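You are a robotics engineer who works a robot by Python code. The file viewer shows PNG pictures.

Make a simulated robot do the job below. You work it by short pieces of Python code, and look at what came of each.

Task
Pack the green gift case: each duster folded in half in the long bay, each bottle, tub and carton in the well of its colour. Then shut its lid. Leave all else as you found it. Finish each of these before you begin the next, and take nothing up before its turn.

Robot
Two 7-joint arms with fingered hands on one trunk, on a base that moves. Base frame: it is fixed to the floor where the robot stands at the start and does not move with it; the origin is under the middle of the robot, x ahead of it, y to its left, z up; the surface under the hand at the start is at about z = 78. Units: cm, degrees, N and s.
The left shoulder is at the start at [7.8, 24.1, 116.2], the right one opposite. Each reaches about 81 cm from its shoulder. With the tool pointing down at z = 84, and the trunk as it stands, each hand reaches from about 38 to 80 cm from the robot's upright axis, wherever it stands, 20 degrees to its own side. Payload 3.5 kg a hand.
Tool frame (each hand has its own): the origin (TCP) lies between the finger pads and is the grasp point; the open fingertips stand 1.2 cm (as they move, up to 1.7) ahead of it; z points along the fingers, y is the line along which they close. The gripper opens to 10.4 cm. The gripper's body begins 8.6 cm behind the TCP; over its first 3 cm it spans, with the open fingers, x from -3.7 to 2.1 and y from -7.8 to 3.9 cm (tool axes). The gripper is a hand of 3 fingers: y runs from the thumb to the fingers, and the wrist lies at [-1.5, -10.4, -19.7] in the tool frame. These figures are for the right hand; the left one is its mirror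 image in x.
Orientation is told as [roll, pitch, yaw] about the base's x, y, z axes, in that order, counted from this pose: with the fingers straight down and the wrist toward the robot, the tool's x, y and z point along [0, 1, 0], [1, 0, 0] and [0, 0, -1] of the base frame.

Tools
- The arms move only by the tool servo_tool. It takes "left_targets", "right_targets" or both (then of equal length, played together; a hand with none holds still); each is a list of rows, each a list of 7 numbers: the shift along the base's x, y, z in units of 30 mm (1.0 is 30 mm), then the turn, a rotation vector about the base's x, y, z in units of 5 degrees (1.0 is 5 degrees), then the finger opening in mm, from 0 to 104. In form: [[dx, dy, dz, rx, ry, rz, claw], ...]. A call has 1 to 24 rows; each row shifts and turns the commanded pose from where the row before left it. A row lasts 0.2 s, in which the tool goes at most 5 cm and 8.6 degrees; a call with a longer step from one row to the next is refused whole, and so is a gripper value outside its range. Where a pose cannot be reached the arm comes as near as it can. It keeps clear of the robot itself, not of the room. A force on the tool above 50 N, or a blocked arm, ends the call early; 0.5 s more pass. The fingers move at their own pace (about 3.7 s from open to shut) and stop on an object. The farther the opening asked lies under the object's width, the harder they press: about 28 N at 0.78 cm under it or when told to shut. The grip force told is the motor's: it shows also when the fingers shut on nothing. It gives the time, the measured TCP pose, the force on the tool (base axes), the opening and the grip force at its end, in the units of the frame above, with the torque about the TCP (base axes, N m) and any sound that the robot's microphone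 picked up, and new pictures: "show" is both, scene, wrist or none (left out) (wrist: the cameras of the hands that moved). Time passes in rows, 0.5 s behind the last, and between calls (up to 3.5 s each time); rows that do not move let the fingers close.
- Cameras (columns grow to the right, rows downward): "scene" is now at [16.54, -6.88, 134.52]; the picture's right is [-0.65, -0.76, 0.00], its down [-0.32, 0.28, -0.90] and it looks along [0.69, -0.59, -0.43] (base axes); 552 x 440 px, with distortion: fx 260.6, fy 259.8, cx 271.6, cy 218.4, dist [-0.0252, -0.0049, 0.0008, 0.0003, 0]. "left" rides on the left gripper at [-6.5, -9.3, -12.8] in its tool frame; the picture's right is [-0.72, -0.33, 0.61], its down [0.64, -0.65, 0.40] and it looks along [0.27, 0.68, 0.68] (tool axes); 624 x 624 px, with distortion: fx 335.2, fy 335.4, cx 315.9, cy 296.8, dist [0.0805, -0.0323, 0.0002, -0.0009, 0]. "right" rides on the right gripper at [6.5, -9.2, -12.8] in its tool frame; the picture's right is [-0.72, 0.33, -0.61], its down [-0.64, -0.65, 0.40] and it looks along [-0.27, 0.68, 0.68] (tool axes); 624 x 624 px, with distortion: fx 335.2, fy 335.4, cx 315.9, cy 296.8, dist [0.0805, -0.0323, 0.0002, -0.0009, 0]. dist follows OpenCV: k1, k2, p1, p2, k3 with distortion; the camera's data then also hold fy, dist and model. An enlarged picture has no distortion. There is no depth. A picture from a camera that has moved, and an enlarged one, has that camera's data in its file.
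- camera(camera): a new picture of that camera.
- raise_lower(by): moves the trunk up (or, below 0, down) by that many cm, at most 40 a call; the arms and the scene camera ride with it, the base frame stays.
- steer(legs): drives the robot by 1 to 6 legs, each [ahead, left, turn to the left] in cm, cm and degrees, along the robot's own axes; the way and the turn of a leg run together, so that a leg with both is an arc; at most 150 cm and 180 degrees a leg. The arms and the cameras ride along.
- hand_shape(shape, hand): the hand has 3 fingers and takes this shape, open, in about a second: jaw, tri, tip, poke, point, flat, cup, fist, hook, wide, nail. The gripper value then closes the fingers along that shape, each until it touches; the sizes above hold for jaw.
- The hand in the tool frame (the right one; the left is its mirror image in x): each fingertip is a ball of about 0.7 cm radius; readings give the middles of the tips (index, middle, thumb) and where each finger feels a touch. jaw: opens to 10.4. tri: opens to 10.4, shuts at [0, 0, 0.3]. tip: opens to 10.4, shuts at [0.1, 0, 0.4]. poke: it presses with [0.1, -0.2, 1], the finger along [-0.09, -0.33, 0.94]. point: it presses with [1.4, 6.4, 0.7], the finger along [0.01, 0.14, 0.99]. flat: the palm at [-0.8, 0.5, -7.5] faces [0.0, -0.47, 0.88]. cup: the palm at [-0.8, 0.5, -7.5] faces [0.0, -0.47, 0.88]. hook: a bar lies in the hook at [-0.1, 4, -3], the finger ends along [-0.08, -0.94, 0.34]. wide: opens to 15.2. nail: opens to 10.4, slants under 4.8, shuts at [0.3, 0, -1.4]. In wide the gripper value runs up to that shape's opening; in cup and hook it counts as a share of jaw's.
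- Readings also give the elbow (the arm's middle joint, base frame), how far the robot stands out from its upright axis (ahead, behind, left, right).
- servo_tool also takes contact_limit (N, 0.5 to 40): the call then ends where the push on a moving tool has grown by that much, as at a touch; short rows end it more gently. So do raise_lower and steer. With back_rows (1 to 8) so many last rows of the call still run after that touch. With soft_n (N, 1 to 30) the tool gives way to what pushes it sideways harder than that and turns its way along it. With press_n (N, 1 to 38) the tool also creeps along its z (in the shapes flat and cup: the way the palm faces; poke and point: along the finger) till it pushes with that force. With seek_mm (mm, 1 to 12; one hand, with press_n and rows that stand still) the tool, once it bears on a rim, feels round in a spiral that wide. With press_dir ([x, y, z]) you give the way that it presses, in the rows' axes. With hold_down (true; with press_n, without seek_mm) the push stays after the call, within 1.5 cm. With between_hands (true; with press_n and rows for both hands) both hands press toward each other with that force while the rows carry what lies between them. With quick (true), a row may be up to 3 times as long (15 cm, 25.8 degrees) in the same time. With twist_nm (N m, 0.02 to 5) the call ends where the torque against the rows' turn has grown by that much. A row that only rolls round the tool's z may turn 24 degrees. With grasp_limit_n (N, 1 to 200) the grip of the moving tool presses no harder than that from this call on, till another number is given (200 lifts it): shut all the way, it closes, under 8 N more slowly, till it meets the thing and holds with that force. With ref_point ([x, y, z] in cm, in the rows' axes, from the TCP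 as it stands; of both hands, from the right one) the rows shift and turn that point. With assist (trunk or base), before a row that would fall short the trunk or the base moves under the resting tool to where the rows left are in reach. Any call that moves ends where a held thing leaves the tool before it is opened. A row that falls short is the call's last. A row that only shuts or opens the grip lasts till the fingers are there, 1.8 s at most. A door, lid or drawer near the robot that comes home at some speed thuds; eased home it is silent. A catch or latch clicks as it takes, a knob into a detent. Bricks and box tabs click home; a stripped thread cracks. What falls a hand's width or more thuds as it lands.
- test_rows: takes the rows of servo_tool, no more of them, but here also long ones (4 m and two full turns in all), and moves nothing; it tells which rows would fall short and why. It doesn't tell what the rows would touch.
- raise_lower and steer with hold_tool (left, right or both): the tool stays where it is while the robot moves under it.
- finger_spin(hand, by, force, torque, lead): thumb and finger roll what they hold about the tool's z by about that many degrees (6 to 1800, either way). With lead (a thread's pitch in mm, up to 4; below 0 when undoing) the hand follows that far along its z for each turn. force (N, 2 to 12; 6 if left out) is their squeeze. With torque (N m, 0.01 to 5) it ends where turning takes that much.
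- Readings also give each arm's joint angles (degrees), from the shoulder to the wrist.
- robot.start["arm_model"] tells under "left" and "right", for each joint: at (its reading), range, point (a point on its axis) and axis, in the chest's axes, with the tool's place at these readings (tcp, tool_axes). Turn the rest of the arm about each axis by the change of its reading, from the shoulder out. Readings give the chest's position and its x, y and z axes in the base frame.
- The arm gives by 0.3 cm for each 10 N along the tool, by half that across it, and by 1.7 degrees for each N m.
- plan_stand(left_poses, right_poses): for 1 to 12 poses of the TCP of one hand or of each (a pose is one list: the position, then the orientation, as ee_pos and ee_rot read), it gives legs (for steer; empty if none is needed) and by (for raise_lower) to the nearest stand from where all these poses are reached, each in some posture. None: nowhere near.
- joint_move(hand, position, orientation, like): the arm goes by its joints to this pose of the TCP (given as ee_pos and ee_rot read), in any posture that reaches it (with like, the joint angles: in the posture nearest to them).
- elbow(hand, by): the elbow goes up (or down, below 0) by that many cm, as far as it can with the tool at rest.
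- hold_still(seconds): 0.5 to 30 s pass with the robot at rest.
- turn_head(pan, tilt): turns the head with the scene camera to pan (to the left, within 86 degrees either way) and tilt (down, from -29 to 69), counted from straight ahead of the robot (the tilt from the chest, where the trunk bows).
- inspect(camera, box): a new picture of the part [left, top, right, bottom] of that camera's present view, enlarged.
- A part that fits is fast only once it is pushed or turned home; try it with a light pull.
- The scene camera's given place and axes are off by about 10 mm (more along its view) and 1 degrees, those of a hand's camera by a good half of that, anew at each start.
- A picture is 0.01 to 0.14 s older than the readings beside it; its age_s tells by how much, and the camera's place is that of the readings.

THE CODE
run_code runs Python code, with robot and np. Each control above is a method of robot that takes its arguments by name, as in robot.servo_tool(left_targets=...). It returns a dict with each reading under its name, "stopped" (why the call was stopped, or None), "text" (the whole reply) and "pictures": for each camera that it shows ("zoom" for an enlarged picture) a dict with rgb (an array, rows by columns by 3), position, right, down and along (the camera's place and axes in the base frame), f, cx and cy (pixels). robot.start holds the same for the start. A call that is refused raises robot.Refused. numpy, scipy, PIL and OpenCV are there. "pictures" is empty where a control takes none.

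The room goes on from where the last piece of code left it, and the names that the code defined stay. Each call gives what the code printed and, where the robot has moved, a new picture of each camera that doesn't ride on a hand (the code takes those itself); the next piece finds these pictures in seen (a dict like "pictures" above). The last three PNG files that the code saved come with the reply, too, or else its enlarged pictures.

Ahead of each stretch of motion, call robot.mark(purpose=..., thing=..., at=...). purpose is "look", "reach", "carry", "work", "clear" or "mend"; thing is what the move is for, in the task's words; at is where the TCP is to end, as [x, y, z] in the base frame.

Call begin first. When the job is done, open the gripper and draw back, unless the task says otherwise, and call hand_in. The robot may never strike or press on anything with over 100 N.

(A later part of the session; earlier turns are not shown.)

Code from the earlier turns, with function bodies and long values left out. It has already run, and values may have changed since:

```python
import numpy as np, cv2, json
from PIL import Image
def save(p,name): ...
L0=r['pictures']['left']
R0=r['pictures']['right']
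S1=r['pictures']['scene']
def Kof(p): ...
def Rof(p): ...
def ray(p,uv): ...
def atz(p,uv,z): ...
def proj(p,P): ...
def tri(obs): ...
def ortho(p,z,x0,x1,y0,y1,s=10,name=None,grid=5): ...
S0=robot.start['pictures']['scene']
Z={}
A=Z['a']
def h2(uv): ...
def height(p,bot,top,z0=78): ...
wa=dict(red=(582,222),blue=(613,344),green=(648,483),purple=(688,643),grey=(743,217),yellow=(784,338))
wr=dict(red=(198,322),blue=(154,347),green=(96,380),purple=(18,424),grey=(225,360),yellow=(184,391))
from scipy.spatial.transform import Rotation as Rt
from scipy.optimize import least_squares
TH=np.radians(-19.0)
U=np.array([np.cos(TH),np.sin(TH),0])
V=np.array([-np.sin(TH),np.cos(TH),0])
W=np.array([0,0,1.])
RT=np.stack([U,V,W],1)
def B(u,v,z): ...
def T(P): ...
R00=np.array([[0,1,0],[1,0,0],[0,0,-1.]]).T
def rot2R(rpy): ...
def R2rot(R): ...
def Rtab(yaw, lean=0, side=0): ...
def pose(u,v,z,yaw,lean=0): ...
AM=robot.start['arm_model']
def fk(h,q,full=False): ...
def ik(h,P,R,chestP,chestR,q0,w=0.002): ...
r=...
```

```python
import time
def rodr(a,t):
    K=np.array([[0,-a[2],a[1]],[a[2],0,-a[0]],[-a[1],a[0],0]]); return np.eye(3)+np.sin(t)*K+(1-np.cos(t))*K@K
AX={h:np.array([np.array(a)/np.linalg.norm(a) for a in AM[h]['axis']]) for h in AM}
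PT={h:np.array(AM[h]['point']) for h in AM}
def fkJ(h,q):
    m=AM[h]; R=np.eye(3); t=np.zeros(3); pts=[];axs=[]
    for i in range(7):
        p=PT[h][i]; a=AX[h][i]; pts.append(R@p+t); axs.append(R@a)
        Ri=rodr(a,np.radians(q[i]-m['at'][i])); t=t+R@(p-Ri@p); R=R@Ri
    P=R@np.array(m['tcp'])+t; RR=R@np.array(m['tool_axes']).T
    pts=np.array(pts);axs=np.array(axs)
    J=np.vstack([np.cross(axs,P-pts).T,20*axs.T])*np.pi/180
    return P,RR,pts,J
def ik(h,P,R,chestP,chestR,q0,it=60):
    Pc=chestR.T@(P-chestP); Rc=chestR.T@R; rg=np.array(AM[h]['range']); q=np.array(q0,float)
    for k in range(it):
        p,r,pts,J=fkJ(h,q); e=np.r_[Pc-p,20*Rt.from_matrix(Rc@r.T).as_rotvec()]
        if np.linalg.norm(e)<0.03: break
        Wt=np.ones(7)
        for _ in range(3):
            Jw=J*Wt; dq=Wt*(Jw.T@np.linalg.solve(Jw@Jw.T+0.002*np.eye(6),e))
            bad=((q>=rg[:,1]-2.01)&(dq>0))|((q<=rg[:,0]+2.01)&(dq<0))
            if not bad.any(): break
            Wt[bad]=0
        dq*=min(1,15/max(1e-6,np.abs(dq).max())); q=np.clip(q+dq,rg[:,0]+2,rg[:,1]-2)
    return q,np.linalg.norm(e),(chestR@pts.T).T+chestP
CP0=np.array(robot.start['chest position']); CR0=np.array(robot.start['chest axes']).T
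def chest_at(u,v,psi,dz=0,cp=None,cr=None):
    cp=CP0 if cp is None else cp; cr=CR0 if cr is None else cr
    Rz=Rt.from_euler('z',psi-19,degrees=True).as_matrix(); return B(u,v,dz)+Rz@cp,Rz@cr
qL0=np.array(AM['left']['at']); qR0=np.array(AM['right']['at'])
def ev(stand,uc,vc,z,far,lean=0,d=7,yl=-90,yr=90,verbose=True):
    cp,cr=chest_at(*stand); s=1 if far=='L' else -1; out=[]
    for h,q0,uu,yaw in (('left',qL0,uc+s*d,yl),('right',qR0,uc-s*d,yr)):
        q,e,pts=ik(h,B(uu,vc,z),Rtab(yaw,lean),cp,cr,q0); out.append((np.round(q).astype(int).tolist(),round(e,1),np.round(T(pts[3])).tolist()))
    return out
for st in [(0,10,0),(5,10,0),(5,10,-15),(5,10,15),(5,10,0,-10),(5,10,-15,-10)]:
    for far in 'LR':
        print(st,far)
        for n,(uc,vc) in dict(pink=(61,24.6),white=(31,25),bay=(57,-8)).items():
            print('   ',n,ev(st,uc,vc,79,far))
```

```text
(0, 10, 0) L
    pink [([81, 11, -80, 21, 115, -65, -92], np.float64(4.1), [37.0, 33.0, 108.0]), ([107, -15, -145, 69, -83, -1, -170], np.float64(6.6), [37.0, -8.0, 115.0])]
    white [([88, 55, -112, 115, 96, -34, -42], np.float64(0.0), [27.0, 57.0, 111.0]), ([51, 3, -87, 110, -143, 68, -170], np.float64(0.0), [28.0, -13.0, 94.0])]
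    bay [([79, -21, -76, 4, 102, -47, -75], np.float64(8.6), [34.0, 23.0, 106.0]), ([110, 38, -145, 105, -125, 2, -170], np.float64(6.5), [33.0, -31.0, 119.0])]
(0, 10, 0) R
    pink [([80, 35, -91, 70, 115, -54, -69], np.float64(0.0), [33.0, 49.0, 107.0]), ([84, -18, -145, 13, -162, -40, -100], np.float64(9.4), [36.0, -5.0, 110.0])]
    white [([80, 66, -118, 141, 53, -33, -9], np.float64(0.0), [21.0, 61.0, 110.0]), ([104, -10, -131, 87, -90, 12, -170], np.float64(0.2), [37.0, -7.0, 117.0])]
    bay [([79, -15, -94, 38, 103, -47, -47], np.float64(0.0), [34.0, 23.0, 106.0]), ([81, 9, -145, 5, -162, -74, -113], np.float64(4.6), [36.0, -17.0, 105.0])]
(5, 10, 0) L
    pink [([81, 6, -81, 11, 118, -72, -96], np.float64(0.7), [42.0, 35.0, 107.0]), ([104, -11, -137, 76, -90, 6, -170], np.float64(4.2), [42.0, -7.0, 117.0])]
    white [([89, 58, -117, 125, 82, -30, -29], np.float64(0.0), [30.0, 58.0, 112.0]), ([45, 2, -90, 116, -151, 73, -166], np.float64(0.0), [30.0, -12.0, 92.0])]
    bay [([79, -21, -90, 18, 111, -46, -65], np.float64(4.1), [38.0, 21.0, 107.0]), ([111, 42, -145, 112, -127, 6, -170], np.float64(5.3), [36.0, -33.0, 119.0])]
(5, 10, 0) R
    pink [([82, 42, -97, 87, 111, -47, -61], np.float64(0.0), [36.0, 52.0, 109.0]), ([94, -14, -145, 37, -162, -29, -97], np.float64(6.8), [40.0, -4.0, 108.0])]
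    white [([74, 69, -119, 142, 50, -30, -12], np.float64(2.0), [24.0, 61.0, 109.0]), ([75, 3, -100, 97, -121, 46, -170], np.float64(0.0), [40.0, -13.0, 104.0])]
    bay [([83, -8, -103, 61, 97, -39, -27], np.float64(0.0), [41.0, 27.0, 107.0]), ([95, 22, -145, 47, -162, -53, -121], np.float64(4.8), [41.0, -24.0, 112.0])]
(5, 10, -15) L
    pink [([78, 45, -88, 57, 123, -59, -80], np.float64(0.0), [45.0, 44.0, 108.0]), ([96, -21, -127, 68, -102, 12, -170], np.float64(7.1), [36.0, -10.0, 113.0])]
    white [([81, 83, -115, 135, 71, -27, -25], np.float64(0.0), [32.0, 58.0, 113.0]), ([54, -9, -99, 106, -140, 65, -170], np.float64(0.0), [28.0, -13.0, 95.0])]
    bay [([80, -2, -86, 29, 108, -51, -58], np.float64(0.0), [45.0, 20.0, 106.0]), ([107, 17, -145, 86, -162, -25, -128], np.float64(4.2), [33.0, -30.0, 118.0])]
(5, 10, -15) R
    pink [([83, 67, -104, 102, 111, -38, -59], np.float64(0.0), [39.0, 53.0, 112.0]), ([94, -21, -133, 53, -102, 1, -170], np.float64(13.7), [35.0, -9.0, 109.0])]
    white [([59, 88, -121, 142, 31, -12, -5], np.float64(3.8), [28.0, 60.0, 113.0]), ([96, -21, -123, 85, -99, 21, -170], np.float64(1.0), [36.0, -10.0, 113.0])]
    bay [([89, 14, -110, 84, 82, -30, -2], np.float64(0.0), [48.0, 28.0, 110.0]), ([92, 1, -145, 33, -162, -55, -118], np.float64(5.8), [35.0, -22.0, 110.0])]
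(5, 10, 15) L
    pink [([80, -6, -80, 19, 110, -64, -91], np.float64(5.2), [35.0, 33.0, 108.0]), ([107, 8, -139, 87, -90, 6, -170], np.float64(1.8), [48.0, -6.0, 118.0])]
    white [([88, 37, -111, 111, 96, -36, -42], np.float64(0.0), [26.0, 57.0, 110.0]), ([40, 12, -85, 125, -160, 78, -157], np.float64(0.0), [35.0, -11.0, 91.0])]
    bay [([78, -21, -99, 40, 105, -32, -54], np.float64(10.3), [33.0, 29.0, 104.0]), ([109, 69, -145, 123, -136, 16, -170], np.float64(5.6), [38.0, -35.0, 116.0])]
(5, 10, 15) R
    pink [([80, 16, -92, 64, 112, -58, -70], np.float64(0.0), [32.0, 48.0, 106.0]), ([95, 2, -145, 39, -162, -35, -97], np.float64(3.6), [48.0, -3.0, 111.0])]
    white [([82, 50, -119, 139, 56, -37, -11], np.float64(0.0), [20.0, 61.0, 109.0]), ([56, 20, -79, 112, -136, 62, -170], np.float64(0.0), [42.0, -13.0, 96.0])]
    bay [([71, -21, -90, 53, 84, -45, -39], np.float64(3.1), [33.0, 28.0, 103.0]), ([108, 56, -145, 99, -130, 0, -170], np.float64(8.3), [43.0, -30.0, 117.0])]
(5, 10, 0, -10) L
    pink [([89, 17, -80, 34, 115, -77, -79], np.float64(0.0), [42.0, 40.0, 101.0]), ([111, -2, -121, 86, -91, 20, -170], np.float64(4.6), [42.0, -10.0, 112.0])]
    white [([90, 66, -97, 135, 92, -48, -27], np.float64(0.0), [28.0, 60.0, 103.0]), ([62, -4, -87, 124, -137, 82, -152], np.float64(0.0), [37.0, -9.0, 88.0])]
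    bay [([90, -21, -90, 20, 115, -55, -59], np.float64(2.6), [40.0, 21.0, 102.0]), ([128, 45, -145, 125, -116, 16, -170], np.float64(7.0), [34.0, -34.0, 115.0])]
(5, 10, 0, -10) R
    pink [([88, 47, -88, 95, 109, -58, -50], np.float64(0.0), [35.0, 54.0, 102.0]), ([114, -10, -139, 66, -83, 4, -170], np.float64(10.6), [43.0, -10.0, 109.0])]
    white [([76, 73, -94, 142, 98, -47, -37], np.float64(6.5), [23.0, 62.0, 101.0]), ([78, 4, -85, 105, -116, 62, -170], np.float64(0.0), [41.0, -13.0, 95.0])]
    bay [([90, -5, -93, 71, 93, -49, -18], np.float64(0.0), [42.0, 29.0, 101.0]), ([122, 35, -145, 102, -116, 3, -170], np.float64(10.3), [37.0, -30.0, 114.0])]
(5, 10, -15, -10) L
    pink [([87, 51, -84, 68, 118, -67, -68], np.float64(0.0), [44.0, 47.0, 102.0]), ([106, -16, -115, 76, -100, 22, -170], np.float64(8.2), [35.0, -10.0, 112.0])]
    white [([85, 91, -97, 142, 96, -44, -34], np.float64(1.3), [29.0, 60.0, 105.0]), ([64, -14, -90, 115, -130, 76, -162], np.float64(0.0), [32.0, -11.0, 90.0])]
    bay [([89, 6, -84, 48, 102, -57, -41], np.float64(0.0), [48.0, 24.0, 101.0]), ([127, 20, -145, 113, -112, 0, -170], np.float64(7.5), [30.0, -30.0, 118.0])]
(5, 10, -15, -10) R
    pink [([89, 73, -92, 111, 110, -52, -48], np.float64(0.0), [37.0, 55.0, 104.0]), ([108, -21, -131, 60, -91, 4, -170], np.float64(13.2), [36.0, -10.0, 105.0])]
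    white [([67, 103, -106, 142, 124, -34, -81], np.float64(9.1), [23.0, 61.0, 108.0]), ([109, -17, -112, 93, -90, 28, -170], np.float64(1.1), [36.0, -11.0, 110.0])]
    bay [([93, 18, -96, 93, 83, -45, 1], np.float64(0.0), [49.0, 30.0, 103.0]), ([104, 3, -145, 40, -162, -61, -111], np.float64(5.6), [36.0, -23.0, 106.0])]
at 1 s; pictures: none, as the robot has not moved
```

```python
qS=np.array([80,35,-90,70,110,-54,-65.])
def ev(stand,uc,vc,z,far,lean=0,d=7,yl=-90,yr=90):
    cp,cr=chest_at(*stand); s=1 if far=='L' else -1; out=[]
    for h,q0,uu,yaw in (('left',qS,uc+s*d,yl),('right',qS,uc-s*d,yr)):
        q,e,pts=ik(h,B(uu,vc,z),Rtab(yaw,lean),cp,cr,q0); out.append((np.round(q).astype(int).tolist(),float(round(e,1))))
    return out
for st in [(0,10,0),(3,10,0),(3,10,-10),(3,10,10),(3,10,0,-10),(0,10,0,-10)]:
    for far in 'LR':
      for lean in (0,15):
        print(st,far,lean)
        for n,(uc,vc) in dict(pink=(61,24.6),white=(31,25),bay=(57,-8)).items():
            print('   ',n,ev(st,uc,vc,79,far,lean))
```

```text
(0, 10, 0) L 0
    pink [([82, 2, -81, 4, 119, -69, -100], 4.1), ([79, -19, -89, 21, 109, -54, -64], 0.0)]
    white [([78, 56, -99, 115, 92, -40, -41], 0.0), ([71, 1, -103, 110, 42, -55, 28], 0.0)]
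    bay [([78, -16, -84, 19, 104, -45, -65], 10.4), ([77, 45, -90, 83, 111, -53, -67], 0.0)]
(0, 10, 0) L 15
    pink [([81, 6, -78, 11, 118, -61, -106], 0.7), ([82, -5, -100, 55, 88, -35, -36], 0.0)]
    white [([75, 61, -101, 125, 62, -32, -26], 0.0), ([62, 0, -103, 115, 21, -69, 27], 0.0)]
    bay [([77, -20, -87, 22, 98, -36, -67], 9.1), ([77, 52, -93, 97, 97, -37, -62], 0.0)]
(0, 10, 0) R 0
    pink [([78, 35, -89, 70, 113, -56, -69], 0.0), ([78, -14, -83, 19, 105, -45, -70], 9.1)]
    white [([69, 68, -106, 141, 56, -37, -14], 0.0), ([83, 1, -105, 87, 74, -37, -1], 0.0)]
    bay [([79, -15, -94, 38, 103, -47, -47], 0.0), ([82, 9, -82, 11, 120, -73, -99], 1.5)]
(0, 10, 0) R 15
    pink [([78, 43, -92, 87, 100, -39, -63], 0.0), ([77, -15, -82, 19, 99, -37, -74], 7.5)]
    white [([60, 71, -105, 142, 31, -30, -9], 2.1), ([77, 3, -102, 97, 42, -47, 14], 0.0)]
    bay [([83, -8, -104, 61, 78, -33, -21], 0.0), ([78, 26, -82, 46, 115, -54, -92], 0.0)]
(3, 10, 0) L 0
    pink [([82, 6, -82, 11, 119, -70, -97], 2.0), ([80, -9, -94, 46, 103, -47, -47], 0.0)]
    white [([77, 59, -101, 121, 85, -38, -36], 0.0), ([67, 0, -104, 114, 37, -59, 32], 0.0)]
    bay [([78, -17, -84, 19, 104, -47, -64], 10.2), ([77, 49, -91, 92, 108, -50, -62], 0.0)]
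(3, 10, 0) L 15
    pink [([78, 20, -82, 41, 114, -54, -91], 0.0), ([84, -2, -104, 66, 79, -33, -22], 0.0)]
    white [([72, 63, -101, 131, 53, -33, -19], 0.0), ([59, -2, -105, 118, 18, -74, 29], 0.0)]
    bay [([78, -21, -90, 21, 102, -37, -67], 2.5), ([77, 56, -95, 105, 92, -34, -56], 0.0)]
(3, 10, 0) R 0
    pink [([78, 40, -90, 80, 110, -52, -63], 0.0), ([79, -15, -83, 19, 106, -47, -69], 7.6)]
    white [([67, 69, -109, 142, 54, -35, -14], 1.1), ([82, 2, -105, 93, 66, -39, 9], 0.0)]
    bay [([80, -10, -98, 53, 97, -43, -34], 0.0), ([80, 18, -84, 29, 120, -71, -91], 0.0)]
(3, 10, 0) R 15
    pink [([78, 47, -95, 95, 94, -36, -56], 0.0), ([78, -17, -83, 19, 99, -39, -73], 6.7)]
    white [([54, 74, -106, 142, 25, -26, -8], 3.4), ([74, 3, -101, 102, 37, -52, 18], 0.0)]
    bay [([83, -6, -105, 70, 68, -34, -8], 0.0), ([77, 34, -84, 61, 112, -49, -84], 0.0)]
(3, 10, -10) L 0
    pink [([79, 27, -83, 31, 121, -69, -89], 0.0), ([76, -21, -90, 36, 100, -48, -55], 2.0)]
    white [([74, 74, -102, 129, 80, -33, -32], 0.0), ([69, -8, -106, 107, 44, -55, 24], 0.0)]
    bay [([80, -13, -85, 15, 111, -51, -67], 2.2), ([79, 33, -91, 79, 110, -55, -66], 0.0)]
(3, 10, -10) L 15
    pink [([76, 42, -83, 62, 113, -47, -82], 0.0), ([79, -19, -99, 46, 90, -37, -44], 0.0)]
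    white [([66, 78, -101, 137, 41, -29, -10], 0.0), ([59, -8, -106, 112, 23, -68, 22], 0.0)]
    bay [([80, -6, -92, 33, 100, -38, -56], 0.0), ([78, 40, -94, 94, 96, -39, -62], 0.0)]
(3, 10, -10) R 0
    pink [([76, 57, -91, 92, 109, -46, -60], 0.0), ([77, -18, -86, 19, 103, -45, -68], 19.0)]
    white [([62, 82, -113, 142, 51, -23, -17], 2.7), ([80, -10, -105, 82, 76, -40, -6], 0.0)]
    bay [([84, 6, -102, 72, 90, -37, -18], 0.0), ([82, -5, -83, 4, 119, -73, -101], 2.4)]
(3, 10, -10) R 15
    pink [([76, 63, -95, 105, 90, -31, -51], 0.0), ([77, -21, -90, 28, 100, -31, -70], 7.5)]
    white [([33, 85, -98, 142, -23, -16, 30], 4.3), ([75, -8, -104, 92, 45, -47, 9], 0.0)]
    bay [([83, 8, -104, 84, 55, -37, 7], 0.0), ([79, 12, -83, 37, 113, -57, -95], 0.0)]
(3, 10, 10) L 0
    pink [([82, -8, -82, 4, 117, -67, -99], 5.0), ([82, 10, -98, 67, 97, -40, -31], 0.0)]
    white [([79, 44, -100, 112, 91, -43, -41], 0.0), ([65, 9, -102, 121, 30, -64, 39], 0.0)]
    bay [([77, -21, -90, 32, 103, -37, -61], 9.1), ([74, 66, -92, 102, 109, -44, -61], 0.0)]
(3, 10, 10) L 15
    pink [([81, -4, -80, 11, 116, -59, -105], 1.6), ([85, 13, -105, 81, 65, -32, -4], 0.0)]
    white [([76, 49, -102, 122, 63, -35, -28], 0.0), ([57, 5, -103, 123, 12, -79, 35], 0.0)]
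    bay [([75, -21, -90, 35, 91, -31, -59], 6.7), ([74, 72, -96, 113, 89, -29, -53], 0.0)]
(3, 10, 10) R 0
    pink [([79, 22, -90, 65, 111, -58, -70], 0.0), ([81, -14, -80, 4, 112, -54, -78], 3.7)]
    white [([71, 57, -107, 139, 59, -41, -16], 0.0), ([80, 15, -103, 103, 55, -42, 20], 0.0)]
    bay [([74, -21, -90, 45, 91, -46, -43], 1.8), ([77, 43, -84, 56, 120, -62, -81], 0.0)]
(3, 10, 10) R 15
    pink [([79, 30, -93, 83, 99, -41, -64], 0.0), ([80, -12, -83, 11, 108, -44, -78], 0.5)]
    white [([62, 61, -105, 142, 36, -37, -14], 1.5), ([72, 14, -99, 111, 31, -57, 25], 0.0)]
    bay [([79, -21, -103, 53, 81, -35, -29], 0.0), ([74, 53, -85, 76, 112, -43, -79], 0.0)]
(3, 10, 0, -10) L 0
    pink [([91, 6, -83, 11, 120, -81, -90], 0.6), ([91, -4, -92, 59, 104, -52, -35], 0.0)]
    white [([89, 64, -95, 130, 95, -49, -30], 0.0), ([85, -3, -97, 122, 51, -63, 41], 0.0)]
    bay [([90, -21, -90, 18, 116, -54, -61], 3.8), ([88, 54, -89, 100, 111, -58, -53], 0.0)]
(3, 10, 0, -10) L 15
    pink [([88, 27, -83, 55, 112, -59, -78], 0.0), ([95, 1, -99, 76, 83, -41, -16], 0.0)]
    white [([87, 69, -97, 141, 70, -43, -20], 0.0), ([78, -8, -98, 127, 35, -81, 41], 0.0)]
    bay [([90, -21, -90, 23, 105, -47, -60], 1.0), ([88, 61, -91, 113, 96, -45, -49], 0.0)]
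(3, 10, 0, -10) R 0
    pink [([89, 44, -89, 89, 112, -59, -54], 0.0), ([89, -15, -83, 19, 110, -56, -64], 6.4)]
    white [([83, 72, -100, 142, 97, -46, -33], 5.3), ([94, 3, -99, 101, 76, -45, 12], 0.0)]
    bay [([92, -6, -94, 65, 99, -49, -24], 0.0), ([89, 27, -84, 48, 119, -74, -77], 0.0)]
(3, 10, 0, -10) R 15
    pink [([89, 51, -91, 104, 97, -45, -48], 0.0), ([90, -21, -88, 14, 111, -49, -71], 2.0)]
    white [([80, 79, -103, 142, 97, -36, -53], 8.4), ([90, 3, -98, 110, 51, -56, 24], 0.0)]
    bay [([95, -4, -100, 80, 75, -41, -4], 0.0), ([87, 39, -85, 72, 111, -56, -73], 0.0)]
(0, 10, 0, -10) L 0
    pink [([92, 3, -83, 5, 120, -79, -94], 2.7), ([90, -9, -90, 44, 108, -56, -45], 0.0)]
    white [([89, 61, -94, 123, 99, -50, -35], 0.0), ([87, -1, -97, 119, 55, -58, 37], 0.0)]
    bay [([89, -17, -84, 19, 108, -54, -61], 9.6), ([88, 49, -88, 92, 113, -61, -57], 0.0)]
(0, 10, 0, -10) L 15
    pink [([89, 18, -81, 35, 115, -64, -88], 0.0), ([93, -1, -97, 67, 89, -42, -27], 0.0)]
    white [([89, 66, -96, 135, 76, -42, -25], 0.0), ([81, -5, -98, 124, 38, -75, 38], 0.0)]
    bay [([90, -21, -90, 20, 108, -45, -64], 2.7), ([88, 57, -90, 106, 100, -47, -54], 0.0)]
(0, 10, 0, -10) R 0
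    pink [([89, 39, -87, 80, 114, -62, -59], 0.0), ([89, -15, -83, 19, 109, -53, -65], 7.6)]
    white [([85, 70, -99, 142, 93, -47, -29], 3.5), ([95, 3, -99, 95, 82, -44, 4], 0.0)]
    bay [([91, -10, -92, 53, 103, -52, -34], 0.0), ([91, 10, -83, 12, 120, -83, -93], 0.0)]
(0, 10, 0, -10) R 15
    pink [([89, 47, -90, 96, 101, -47, -54], 0.0), ([88, -16, -83, 19, 103, -46, -69], 6.3)]
    white [([84, 75, -101, 142, 90, -38, -42], 6.7), ([92, 3, -98, 105, 55, -51, 18], 0.0)]
    bay [([94, -5, -99, 72, 82, -41, -15], 0.0), ([88, 33, -83, 59, 113, -59, -79], 0.0)]
at 1 s; pictures: none, as the robot has not moved
```

```python
DB=[]; ST={'r':r}
def upd(r):
    if 'left_ee_pos' in r: ST['r']=r
    return r
def keep(cam,p,tag=''):
    DB.append(dict(cam=cam,p=p,tag=tag,st={k:v for k,v in ST['r'].items() if k not in('pictures','text','arm_model')})); return len(DB)-1
upd(robot.start); keep('scene',S0,'S0'); keep('scene',S1,'S1'); keep('left',L0,'L0'); keep('right',R0,'R0')
for k in Z: keep('scene',Z[k],'Z'+k)
def snap(cam,name=None,tag='',box=None,scale=1):
    r=robot.camera(camera=cam) if box is None else robot.inspect(camera=cam,box=box)
    p=r['pictures'][cam if box is None else 'zoom']; i=keep(cam,p,tag)
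    if name:
        im=Image.fromarray(p['rgb'])
        if scale!=1: im=im.resize((int(im.width*scale),int(im.height*scale)),Image.LANCZOS)
        im.save(name)
    return i
def show(r=None):
    r=r or ST['r']
    print('t',r['clock'],'stopped:',r['stopped'],'| base',np.round(T(list(r['robot x, y, heading'][:2])+[0])[:2],1),round(r['robot x, y, heading'][2]+19,1),'chest',np.round(T(r['chest position']),1))
    for h in('left','right'):
        R=RT.T@rot2R(r[h+'_ee_rot'])@R00.T
        print(' ',h,np.round(T(r[h+'_ee_pos']),2),'rpy',np.round(Rt.from_matrix(R).as_euler('xyz',degrees=True),1),'F',np.round(T(r[h+'_wrist_force']),1),'gap',r[h+'_finger_gap'],'grip',r[h+'_finger_force'],'q',np.round(r[h+'_joint angles']).astype(int).tolist())
    known=('clock','left_','right_','trunk travel','robot x','stands out','chest ','head pan')
    for l in r['text'].split('\n'):
        if not l.startswith(known) or 'touch' in l: print('  >',l)
def leg_to(u,v,psi):
    x,y,hd=ST['r']['robot x, y, heading']; d=B(u,v,0)[:2]-np.array([x,y]); th=np.radians(psi-19-hd)
    a=-np.radians(hd)-th/2; R=np.array([[np.cos(a),-np.sin(a)],[np.sin(a),np.cos(a)]]); s=1 if abs(th)<1e-6 else np.sin(th/2)/(th/2)
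    w=R@d/s; return [float(w[0]),float(w[1]),float(np.degrees(th))]
robot.mark(purpose='reach',thing='white duster',at=list(map(float,B(38,25,79))))
r=upd(robot.steer(legs=[leg_to(-8,23,0)])); show()
i1=keep('scene',r['pictures']['scene'],'stand1')
print(i1,snap('left','b.png'),snap('right','c.png'))
Image.fromarray(r['pictures']['scene']['rgb']).resize((1104,880),Image.LANCZOS).save('a.png')
```

```text
t 3.0 stopped: None | base [-8.  23.3] 0.3 chest [ -2.2  23.4 116.6]
  left [ 39.2   25.35 111.79] rpy [-0.2  0.   0. ] F [ 0.3  0.1 -0.2] gap 10.37 grip 0.1 q [120, 19, -82, 108, 76, -97, 88]
  right [ 33.62 -16.11 114.54] rpy [-0.2 -0.2 -0.1] F [-0.3 -0.   0.4] gap 10.37 grip 0.0 q [66, 77, -11, 120, -96, 103, -147]
7 8 9
at 3 s; pictures: scene, b.png, c.png, a.png
```

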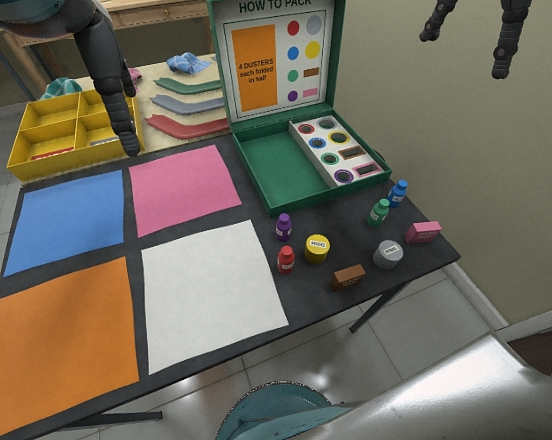

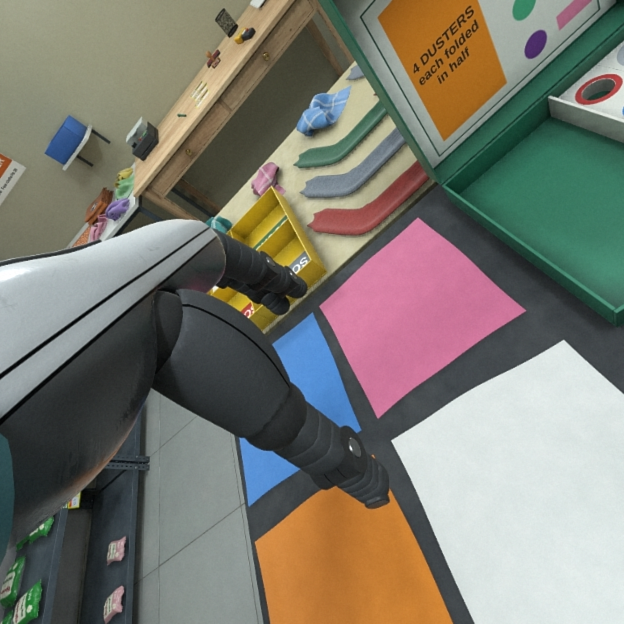

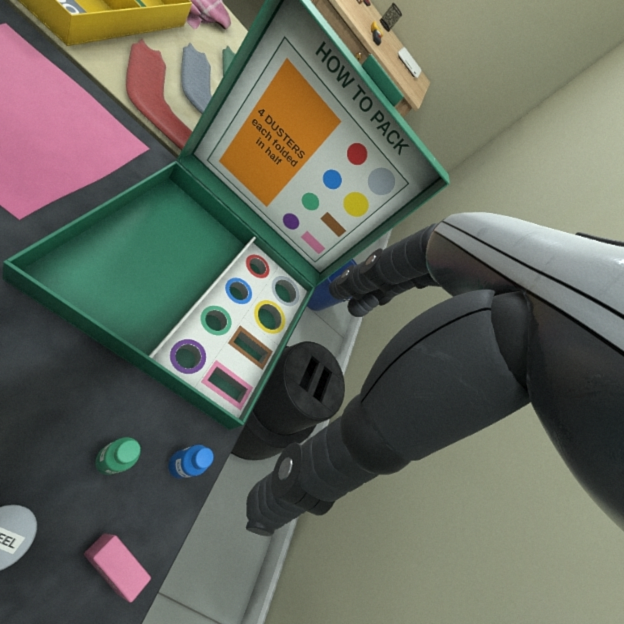

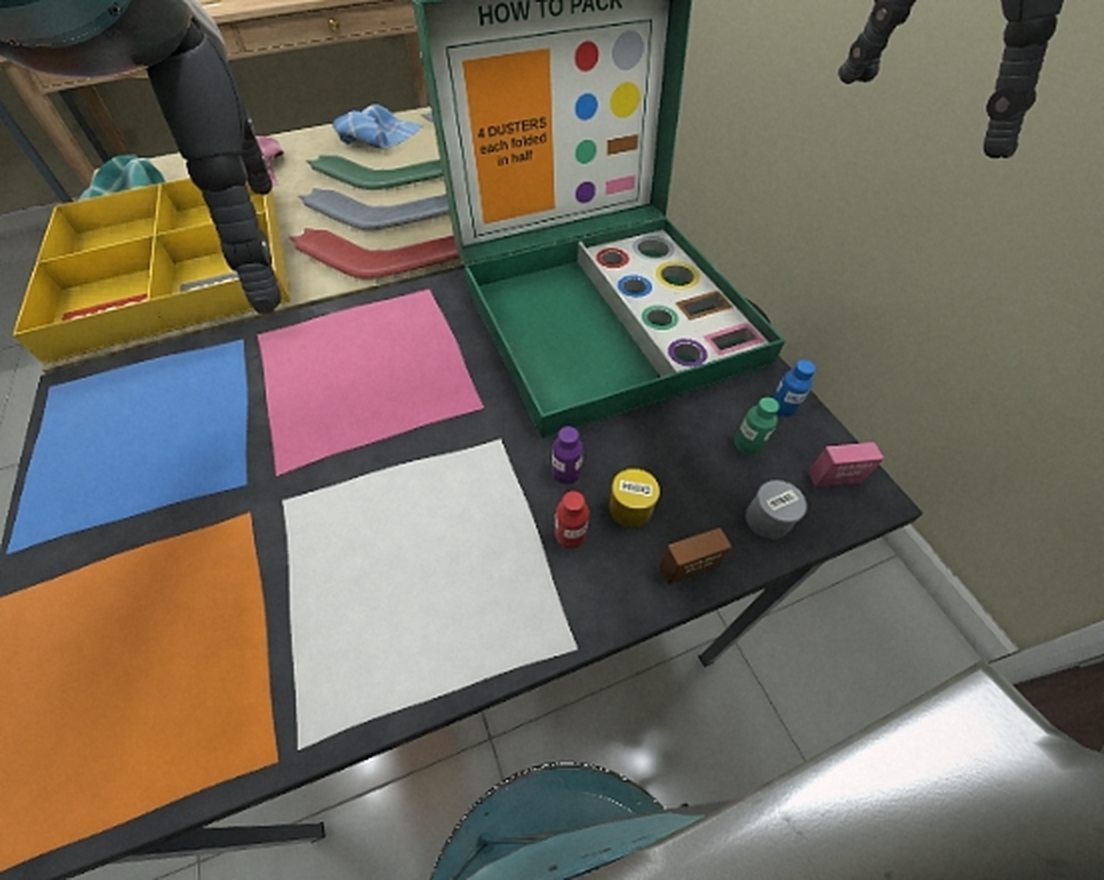

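```python
S2=DB[7]['p']
print('leg R',T(atz(S2,h2((705,662)),0)),'leg L',T(atz(S2,h2((322,831)),0)))
for z in(15,25,35): print(z,[np.round(T(atz(S2,h2(q),z))[:2],1).tolist() for q in [(432,875),(480,795),(560,763),(630,780),(665,808)]])
print('table corner',T(atz(S2,h2((921,512)),78)),T(atz(S2,h2((40,875)),78)))
print('chest', [np.round(T(atz(S2,h2((600,822)),z)),1) for z in (100,110,118)])
def sub(p,uv,w=3):
    g=cv2.cvtColor(np.ascontiguousarray(p['rgb']),cv2.COLOR_RGB2GRAY); c=np.array([[uv]],np.float32)
    cv2.cornerSubPix(g,c,(w,w),(-1,-1),(3,40,0.01)); return c[0,0]
i=snap('scene','a.png',box=[125,205,305,385],scale=2); print(i)
i=snap('scene','b.png',box=[220,90,400,230],scale=2); print(i)
```

```text
leg R [ 18.42854575 -24.92704055   0.        ] leg L [19.26151381 63.70563401  0.        ]
15 [[4.8, 42.1], [12.8, 30.8], [12.0, 15.2], [4.6, 4.3], [-1.7, 0.4]]
25 [[5.1, 40.2], [12.4, 29.9], [11.7, 15.7], [4.9, 5.7], [-0.9, 2.2]]
35 [[5.3, 38.3], [12.0, 29.0], [11.3, 16.1], [5.2, 7.1], [-0.0, 3.9]]
table corner [ 16.3859553  -28.59797255  78.        ] [17.29170844 59.54547749 78.        ]
chest [array([  6.2,  18.3, 100. ]), array([  6.8,  19. , 110. ]), array([  7.3,  19.6, 118. ])]
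10
11
at 3 s; pictures: a.png, b.png
```

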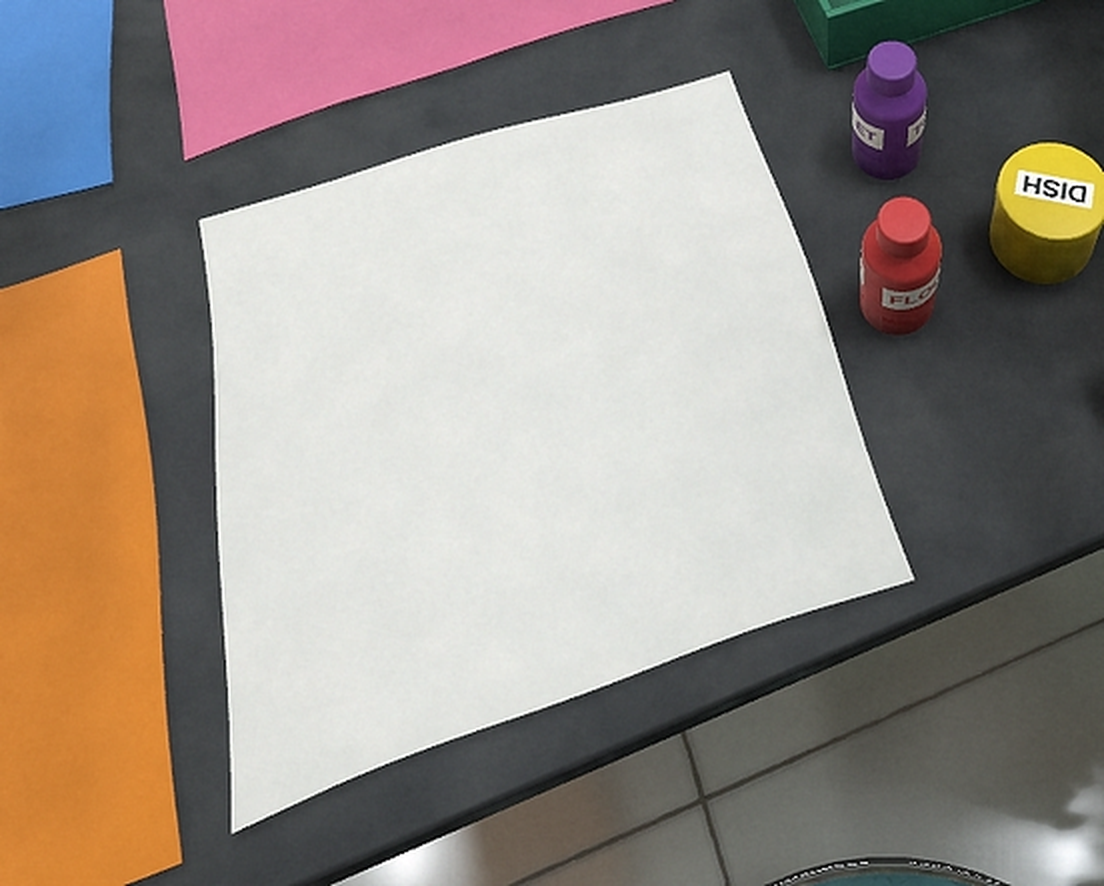

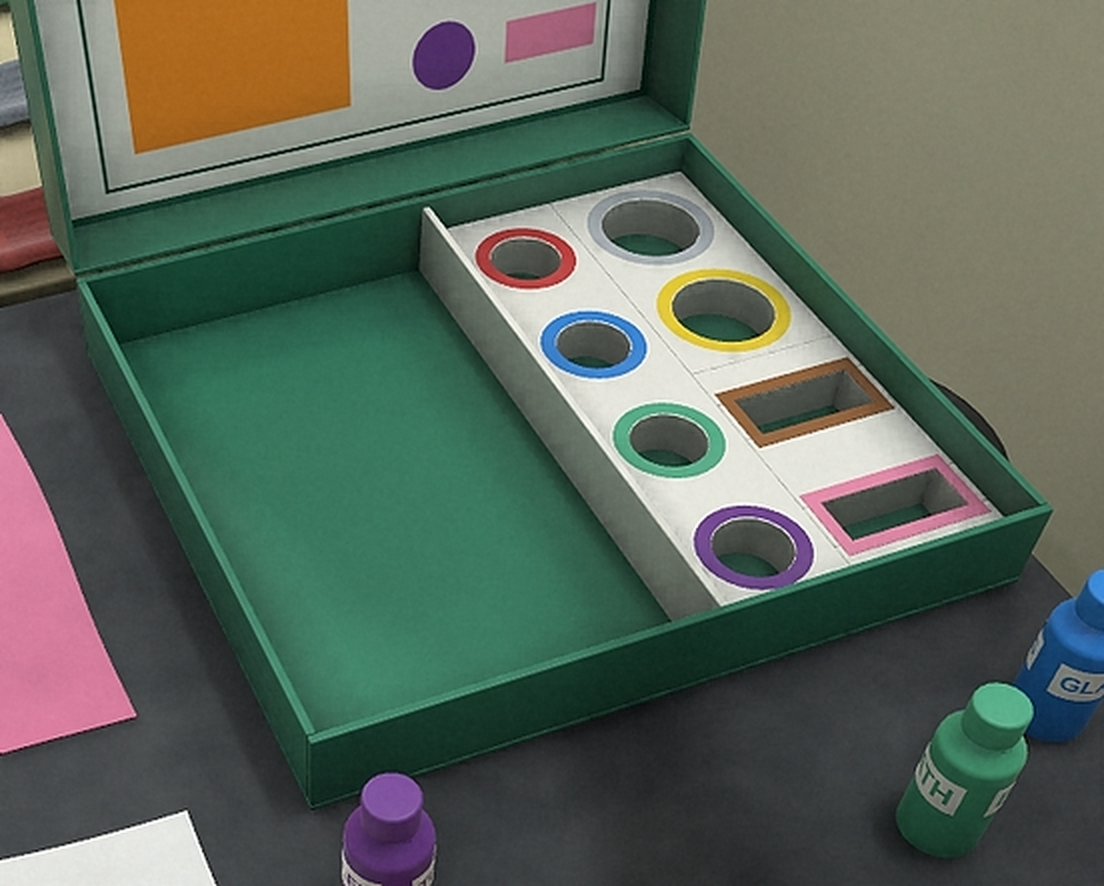

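```python
r=upd(robot.raise_lower(by=-10)); show(); print(r['chest axes'],r['trunk travel left (down, up)'],r['stands out'])
print(snap('left','b.png'),snap('right','c.png'),snap('scene'))
def chest_rel(r):
    x,y,hd=r['robot x, y, heading']; Rz=Rt.from_euler('z',hd,degrees=True).as_matrix()
    return Rz.T@(np.array(r['chest position'])-[x,y,0]),Rz.T@np.array(r['chest axes']).T
CP0,CR0=chest_rel(r); print(CP0)
for st in [(0,10,0),(3,10,0),(3,10,-10),(0,10,-10),(3,3,-5),(-8,23,0)]:
    for far in 'L':
      for lean in (0,10):
        print(st,far,lean)
        for n,(uc,vc) in dict(pink=(61,24.6),white=(31,25),bay=(57,-8)).items():
            print('   ',n,ev(st,uc,vc,79,far,lean))
```

```text
t 4.8 stopped: None | base [-8.  23.3] 0.3 chest [  1.6  23.2 106.4]
  left [ 39.21  25.15 101.95] rpy [-0.2 -0.3 -0. ] F [-0.2 -0.8 -0.1] gap 10.37 grip 0.1 q [113, 15, -65, 115, 69, -115, 90]
  right [ 33.54 -16.3  104.61] rpy [-0.3 -0.4 -0. ] F [-0.2  0.  -0.2] gap 10.37 grip 0.1 q [62, 101, -10, 126, -82, 83, -147]
[[0.9108, -0.3144, -0.2677], [0.3263, 0.9453, -0.0001], [0.2531, -0.0873, 0.9635]] [-16.0, 59.4] [55.0, 24.0, 36.0, 61.0]
12 13 14
[  9.66787172  -0.14817696 106.4       ]
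(0, 10, 0) L 0
    pink [([97, 10, -82, 18, 118, -80, -87], 0.0), ([97, -4, -91, 61, 102, -53, -32], 0.0)]
    white [([93, 65, -92, 132, 94, -50, -29], 0.0), ([88, -4, -96, 123, 50, -67, 40], 0.0)]
    bay [([97, -21, -90, 18, 116, -55, -60], 3.1), ([93, 54, -87, 102, 110, -59, -51], 0.0)]
(0, 10, 0) L 10
    pink [([95, 26, -82, 51, 113, -64, -77], 0.0), ([99, 0, -95, 73, 89, -45, -21], 0.0)]
    white [([93, 69, -94, 140, 79, -45, -23], 0.0), ([84, -8, -96, 126, 39, -78, 40], 0.0)]
    bay [([97, -21, -90, 22, 109, -51, -60], 1.2), ([93, 59, -89, 111, 100, -50, -49], 0.0)]
(3, 10, 0) L 0
    pink [([95, 25, -83, 49, 117, -72, -73], 0.0), ([98, 0, -93, 72, 97, -50, -23], 0.0)]
    white [([93, 68, -94, 139, 90, -49, -24], 0.0), ([85, -7, -96, 126, 46, -72, 44], 0.0)]
    bay [([97, -21, -90, 21, 115, -58, -57], 1.4), ([93, 58, -88, 110, 107, -56, -47], 0.0)]
(3, 10, 0) L 10
    pink [([94, 33, -84, 66, 111, -60, -69], 0.0), ([100, 2, -97, 82, 83, -44, -12], 0.0)]
    white [([92, 70, -95, 142, 80, -45, -24], 1.3), ([80, -11, -97, 128, 36, -84, 43], 0.0)]
    bay [([96, -17, -88, 33, 102, -52, -50], 0.0), ([93, 63, -90, 119, 97, -48, -45], 0.0)]
(3, 10, -10) L 0
    pink [([94, 46, -83, 68, 117, -68, -67], 0.0), ([95, -19, -90, 51, 102, -55, -38], 0.0)]
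    white [([89, 86, -94, 142, 96, -46, -33], 1.4), ([86, -15, -97, 118, 52, -67, 35], 0.0)]
    bay [([97, 1, -88, 47, 107, -56, -42], 0.0), ([94, 40, -88, 99, 108, -60, -50], 0.0)]
(3, 10, -10) L 10
    pink [([93, 53, -84, 80, 111, -57, -65], 0.0), ([97, -14, -94, 65, 90, -47, -27], 0.0)]
    white [([89, 88, -95, 142, 94, -41, -41], 3.5), ([81, -18, -98, 121, 40, -77, 35], 0.0)]
    bay [([99, 6, -93, 62, 95, -46, -31], 0.0), ([95, 45, -90, 108, 99, -51, -47], 0.0)]
(0, 10, -10) L 0
    pink [([94, 40, -82, 54, 118, -72, -73], 0.0), ([96, -21, -90, 43, 106, -55, -45], 0.9)]
    white [([90, 84, -92, 140, 93, -47, -30], 0.0), ([89, -13, -96, 115, 56, -62, 31], 0.0)]
    bay [([97, -9, -84, 22, 111, -62, -58], 0.0), ([95, 36, -87, 90, 111, -62, -55], 0.0)]
(0, 10, -10) L 10
    pink [([93, 47, -83, 69, 113, -60, -71], 0.0), ([96, -18, -92, 53, 95, -49, -37], 0.0)]
    white [([90, 86, -94, 142, 88, -42, -34], 1.7), ([85, -15, -97, 119, 44, -72, 32], 0.0)]
    bay [([98, 2, -90, 49, 100, -49, -42], 0.0), ([95, 41, -89, 100, 102, -53, -52], 0.0)]
(3, 3, -5) L 0
    pink [([94, 42, -82, 56, 119, -75, -77], 0.0), ([95, -21, -90, 49, 98, -51, -32], 1.2)]
    white [([88, 92, -91, 139, 104, -50, -49], 0.0), ([69, -21, -90, 107, 44, -77, 25], 0.4)]
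    bay [([97, 5, -88, 53, 108, -57, -45], 0.0), ([96, 39, -91, 105, 102, -54, -37], 0.0)]
(3, 3, -5) L 10
    pink [([92, 49, -82, 71, 115, -63, -76], 0.0), ([95, -21, -91, 55, 85, -49, -25], 0.1)]
    white [([87, 96, -93, 142, 100, -43, -54], 1.1), ([57, -21, -90, 111, 27, -86, 16], 1.1)]
    bay [([98, 11, -92, 68, 97, -47, -36], 0.0), ([97, 43, -93, 113, 89, -47, -31], 0.0)]
(-8, 23, 0) L 0
    pink [([98, -8, -80, 4, 116, -67, -85], 6.3), ([96, 8, -86, 52, 111, -62, -55], 0.0)]
    white [([98, 35, -94, 109, 92, -48, -19], 0.0), ([94, 28, -96, 134, 62, -53, 21], 0.0)]
    bay [([93, -17, -85, 19, 100, -40, -51], 23.6), ([93, 51, -82, 67, 120, -77, -81], 0.0)]
(-8, 23, 0) L 10
    pink [([97, -9, -78, 4, 113, -62, -90], 4.0), ([97, 15, -89, 67, 102, -51, -48], 0.0)]
    white [([99, 37, -96, 118, 76, -45, -9], 0.0), ([90, 26, -95, 140, 48, -63, 26], 0.0)]
    bay [([91, -21, -82, 28, 94, -32, -54], 12.4), ([91, 58, -81, 79, 117, -66, -82], 0.0)]
at 5 s; pictures: scene, b.png, c.png
```

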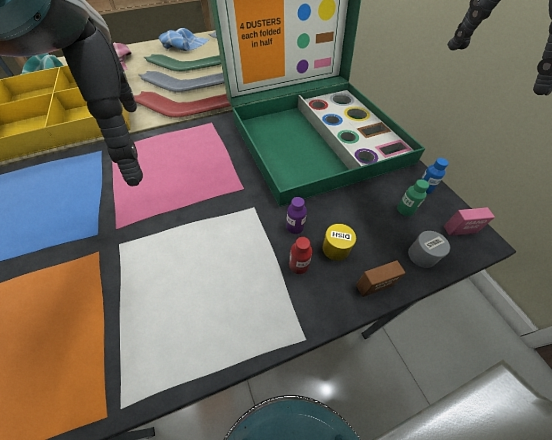

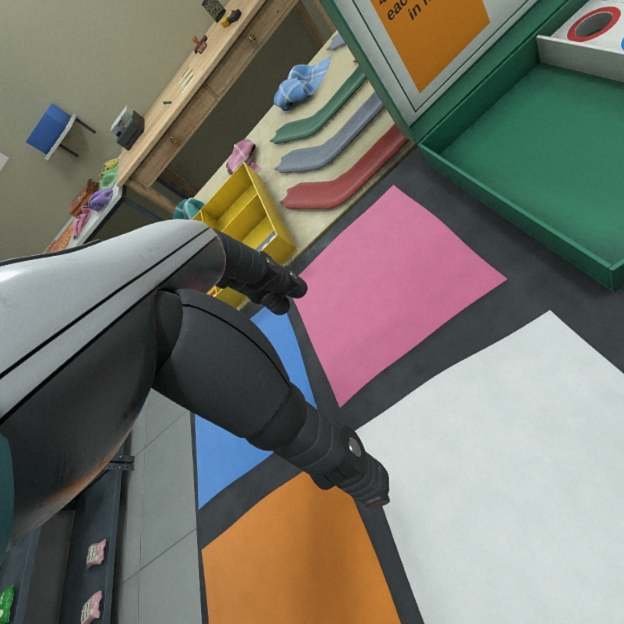

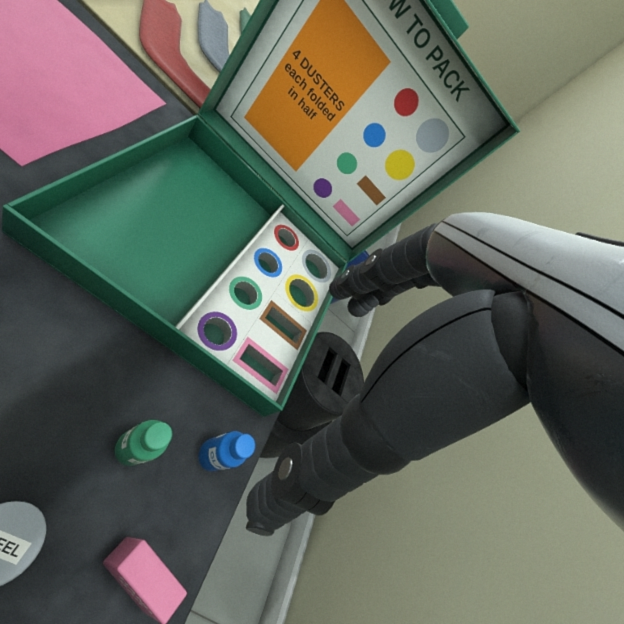

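```python
from scipy.spatial.transform import Slerp
def cur(h):
    r=ST['r']; return np.array(r[h+'_ee_pos'],float),rot2R(r[h+'_ee_rot'])
def chest_now():
    r=ST['r']; return np.array(r['chest position'],float),np.array(r['chest axes']).T
GAP={'left':104.,'right':104.}
def seg_n(P0,R0,P1,R1,step,ang):
    return max(1,int(np.ceil(max(np.linalg.norm(P1-P0)/step,np.degrees(Rt.from_matrix(R1@R0.T).magnitude())/ang)-1e-6)))
def mkrows(h,wps,ns,start=None):
    # wps: list of (P base, R, gap mm or None); ns rows per segment
    P,R=start or cur(h); rows=[]; g=GAP[h]
    for (P1,R1,g1),n in zip(wps,ns):
        R1=R if R1 is None else R1; g=g if g1 is None else g1
        d=(P1-P)/n/3; w=np.degrees(Rt.from_matrix(R1@R.T).as_rotvec())/n/5
        rows+=[list(map(float,np.r_[d,w,g]))]*n; P,R=P1,R1
    return rows,g
def plan(L=None,R=None,step=4.,ang=7.5,ns=None,hold=0):
    hs={h:w for h,w in(('left',L),('right',R)) if w}
    if ns is None:
        k=len(next(iter(hs.values()))); ns=[1]*k; steps=step if np.ndim(step) else [step]*k
        for h,w in hs.items():
            P,Rr=cur(h)
            for i,(P1,R1,g) in enumerate(w):
                R1=Rr if R1 is None else R1; ns[i]=max(ns[i],seg_n(P,Rr,P1,R1,steps[i],ang)); P,Rr=P1,R1
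    kw={};gs={}
    for h,w in hs.items():
        rows,g=mkrows(h,w,ns); kw[h+'_targets']=rows+[[0,0,0,0,0,0,float(g)]]*hold; gs[h]=g
    return kw,gs
def go(L=None,R=None,step=4.,ang=7.5,ns=None,hold=0,test=False,quiet=False,**opt):
    kw,gs=plan(L,R,step,ang,ns,hold)
    if test:
        r=robot.test_rows(**kw); print(len(next(iter(kw.values()))),'rows;',r['text']); return r
    r=upd(robot.servo_tool(**kw,**opt)); GAP.update(gs)
    if not quiet: show(r)
    return r
def wp(u,v,z,yaw=None,g=None,lean=0,side=0): return (B(u,v,z),None if yaw is None else Rtab(yaw,lean,side),g)
def mark(p,t,u,v,z): robot.mark(purpose=p,thing=t,at=[round(float(a),1) for a in B(u,v,z)])
cp,cr=chest_now()
q,e,pts=ik('right',B(25,14,97),Rtab(80),cp,cr,qS); print(np.round(q),e,np.round(pts@RT))
mark('reach','white duster',23.4,25.4,79)
ps=pose(25,14,97,80)
r=upd(robot.joint_move(hand='right',position=ps[:3],orientation=ps[3:],like=list(map(float,q)))); show()
print(snap('right','c.png'))
```

```text
[121.  55. -77. 142. 109. -62.  11.] 0.18478338615506956 [[  4.   6. 106.]
 [  4.  -1. 106.]
 [  9.  -8. 107.]
 [ 22. -24. 112.]
 [ 25. -15. 114.]
 [ 25.   4. 117.]
 [ 25.   7. 112.]]
t 9.9 stopped: None | base [-8.  23.3] 0.3 chest [  1.6  23.2 106.7]
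  left [ 39.3   25.1  101.72] rpy [-0.2 -0.1  0. ] F [ 0.4 -0.3  0.1] gap 10.37 grip 0.0 q [113, 15, -66, 115, 68, -115, 90]
  right [24.96 14.03 96.95] rpy [ 0.1  0.2 79.8] F [0.3 0.2 0.7] gap 10.37 grip 0.1 q [120, 55, -78, 143, 108, -61, 12]
15
at 10 s; pictures: scene, c.png
```

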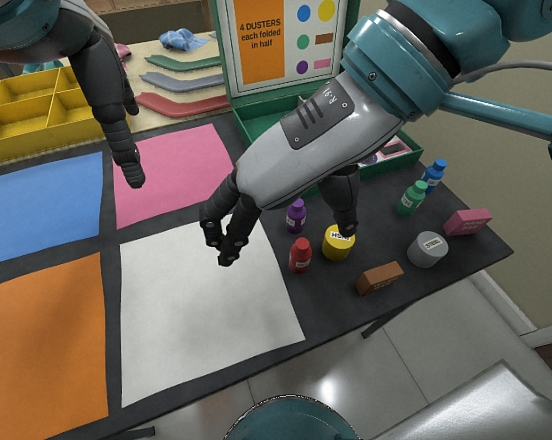

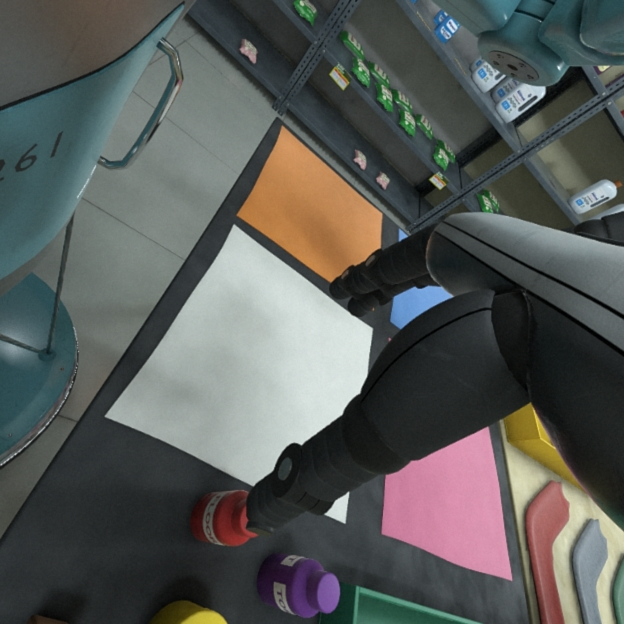

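```python
Lw=[wp(38.2,24.6,87,-93,45)]; Rw=[wp(23.8,25.4,87,87,45)]
r=go(Lw,Rw,ang=7,test=True)
```

```text
14 rows; every row is in reach
left fingertips at the last pose, as now bent (base frame): [[41.3, 5.7, 86.8], [42.9, 5.0, 86.7], [46.2, 16.3, 86.9]]
right fingertips at the last pose, as now bent (base frame): [[32.5, 21.8, 86.8], [34.1, 21.2, 86.7], [28.7, 10.7, 86.8]]
at 10 s; pictures: scene
```

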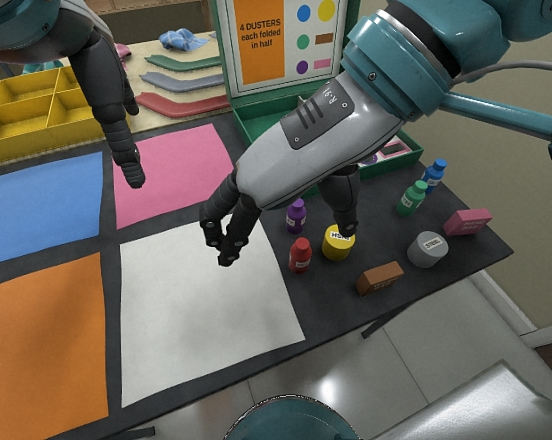

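```python
r=go(Lw,Rw,ang=7)
print(snap('left','b.png'),snap('right','c.png'),snap('scene'))
print(r['left_fingertips'],r['right_fingertips'])
```

```text
t 13.3 stopped: None | base [-8.  23.3] 0.3 chest [  1.6  23.2 106.6]
  left [38.08 24.52 87.09] rpy [  0.1  -0.  -92.9] F [-0.2  0.2  0.5] gap 4.52 grip 0.1 q [89, 30, -69, 109, 92, -71, -19]
  right [23.88 25.37 87.07] rpy [ 0.  -0.4 87. ] F [ 0.1 -0.1  0.5] gap 4.52 grip 0.0 q [109, 28, -92, 138, 75, -53, 29]
  > left joints allow a turn about the tool's z of: [160.0, -70.0]
  > right joints allow a turn about the tool's z of: [10.0, -120.0]
16 17 18
[[-0.6, 3.03, 0.43], [1.07, 2.99, 0.4], [-0.04, -3.0, 0.35]] [[0.58, 2.83, 0.42], [-1.01, 3.0, 0.45], [-0.11, -3.02, 0.27]]
at 13 s; pictures: scene, b.png, c.png
```

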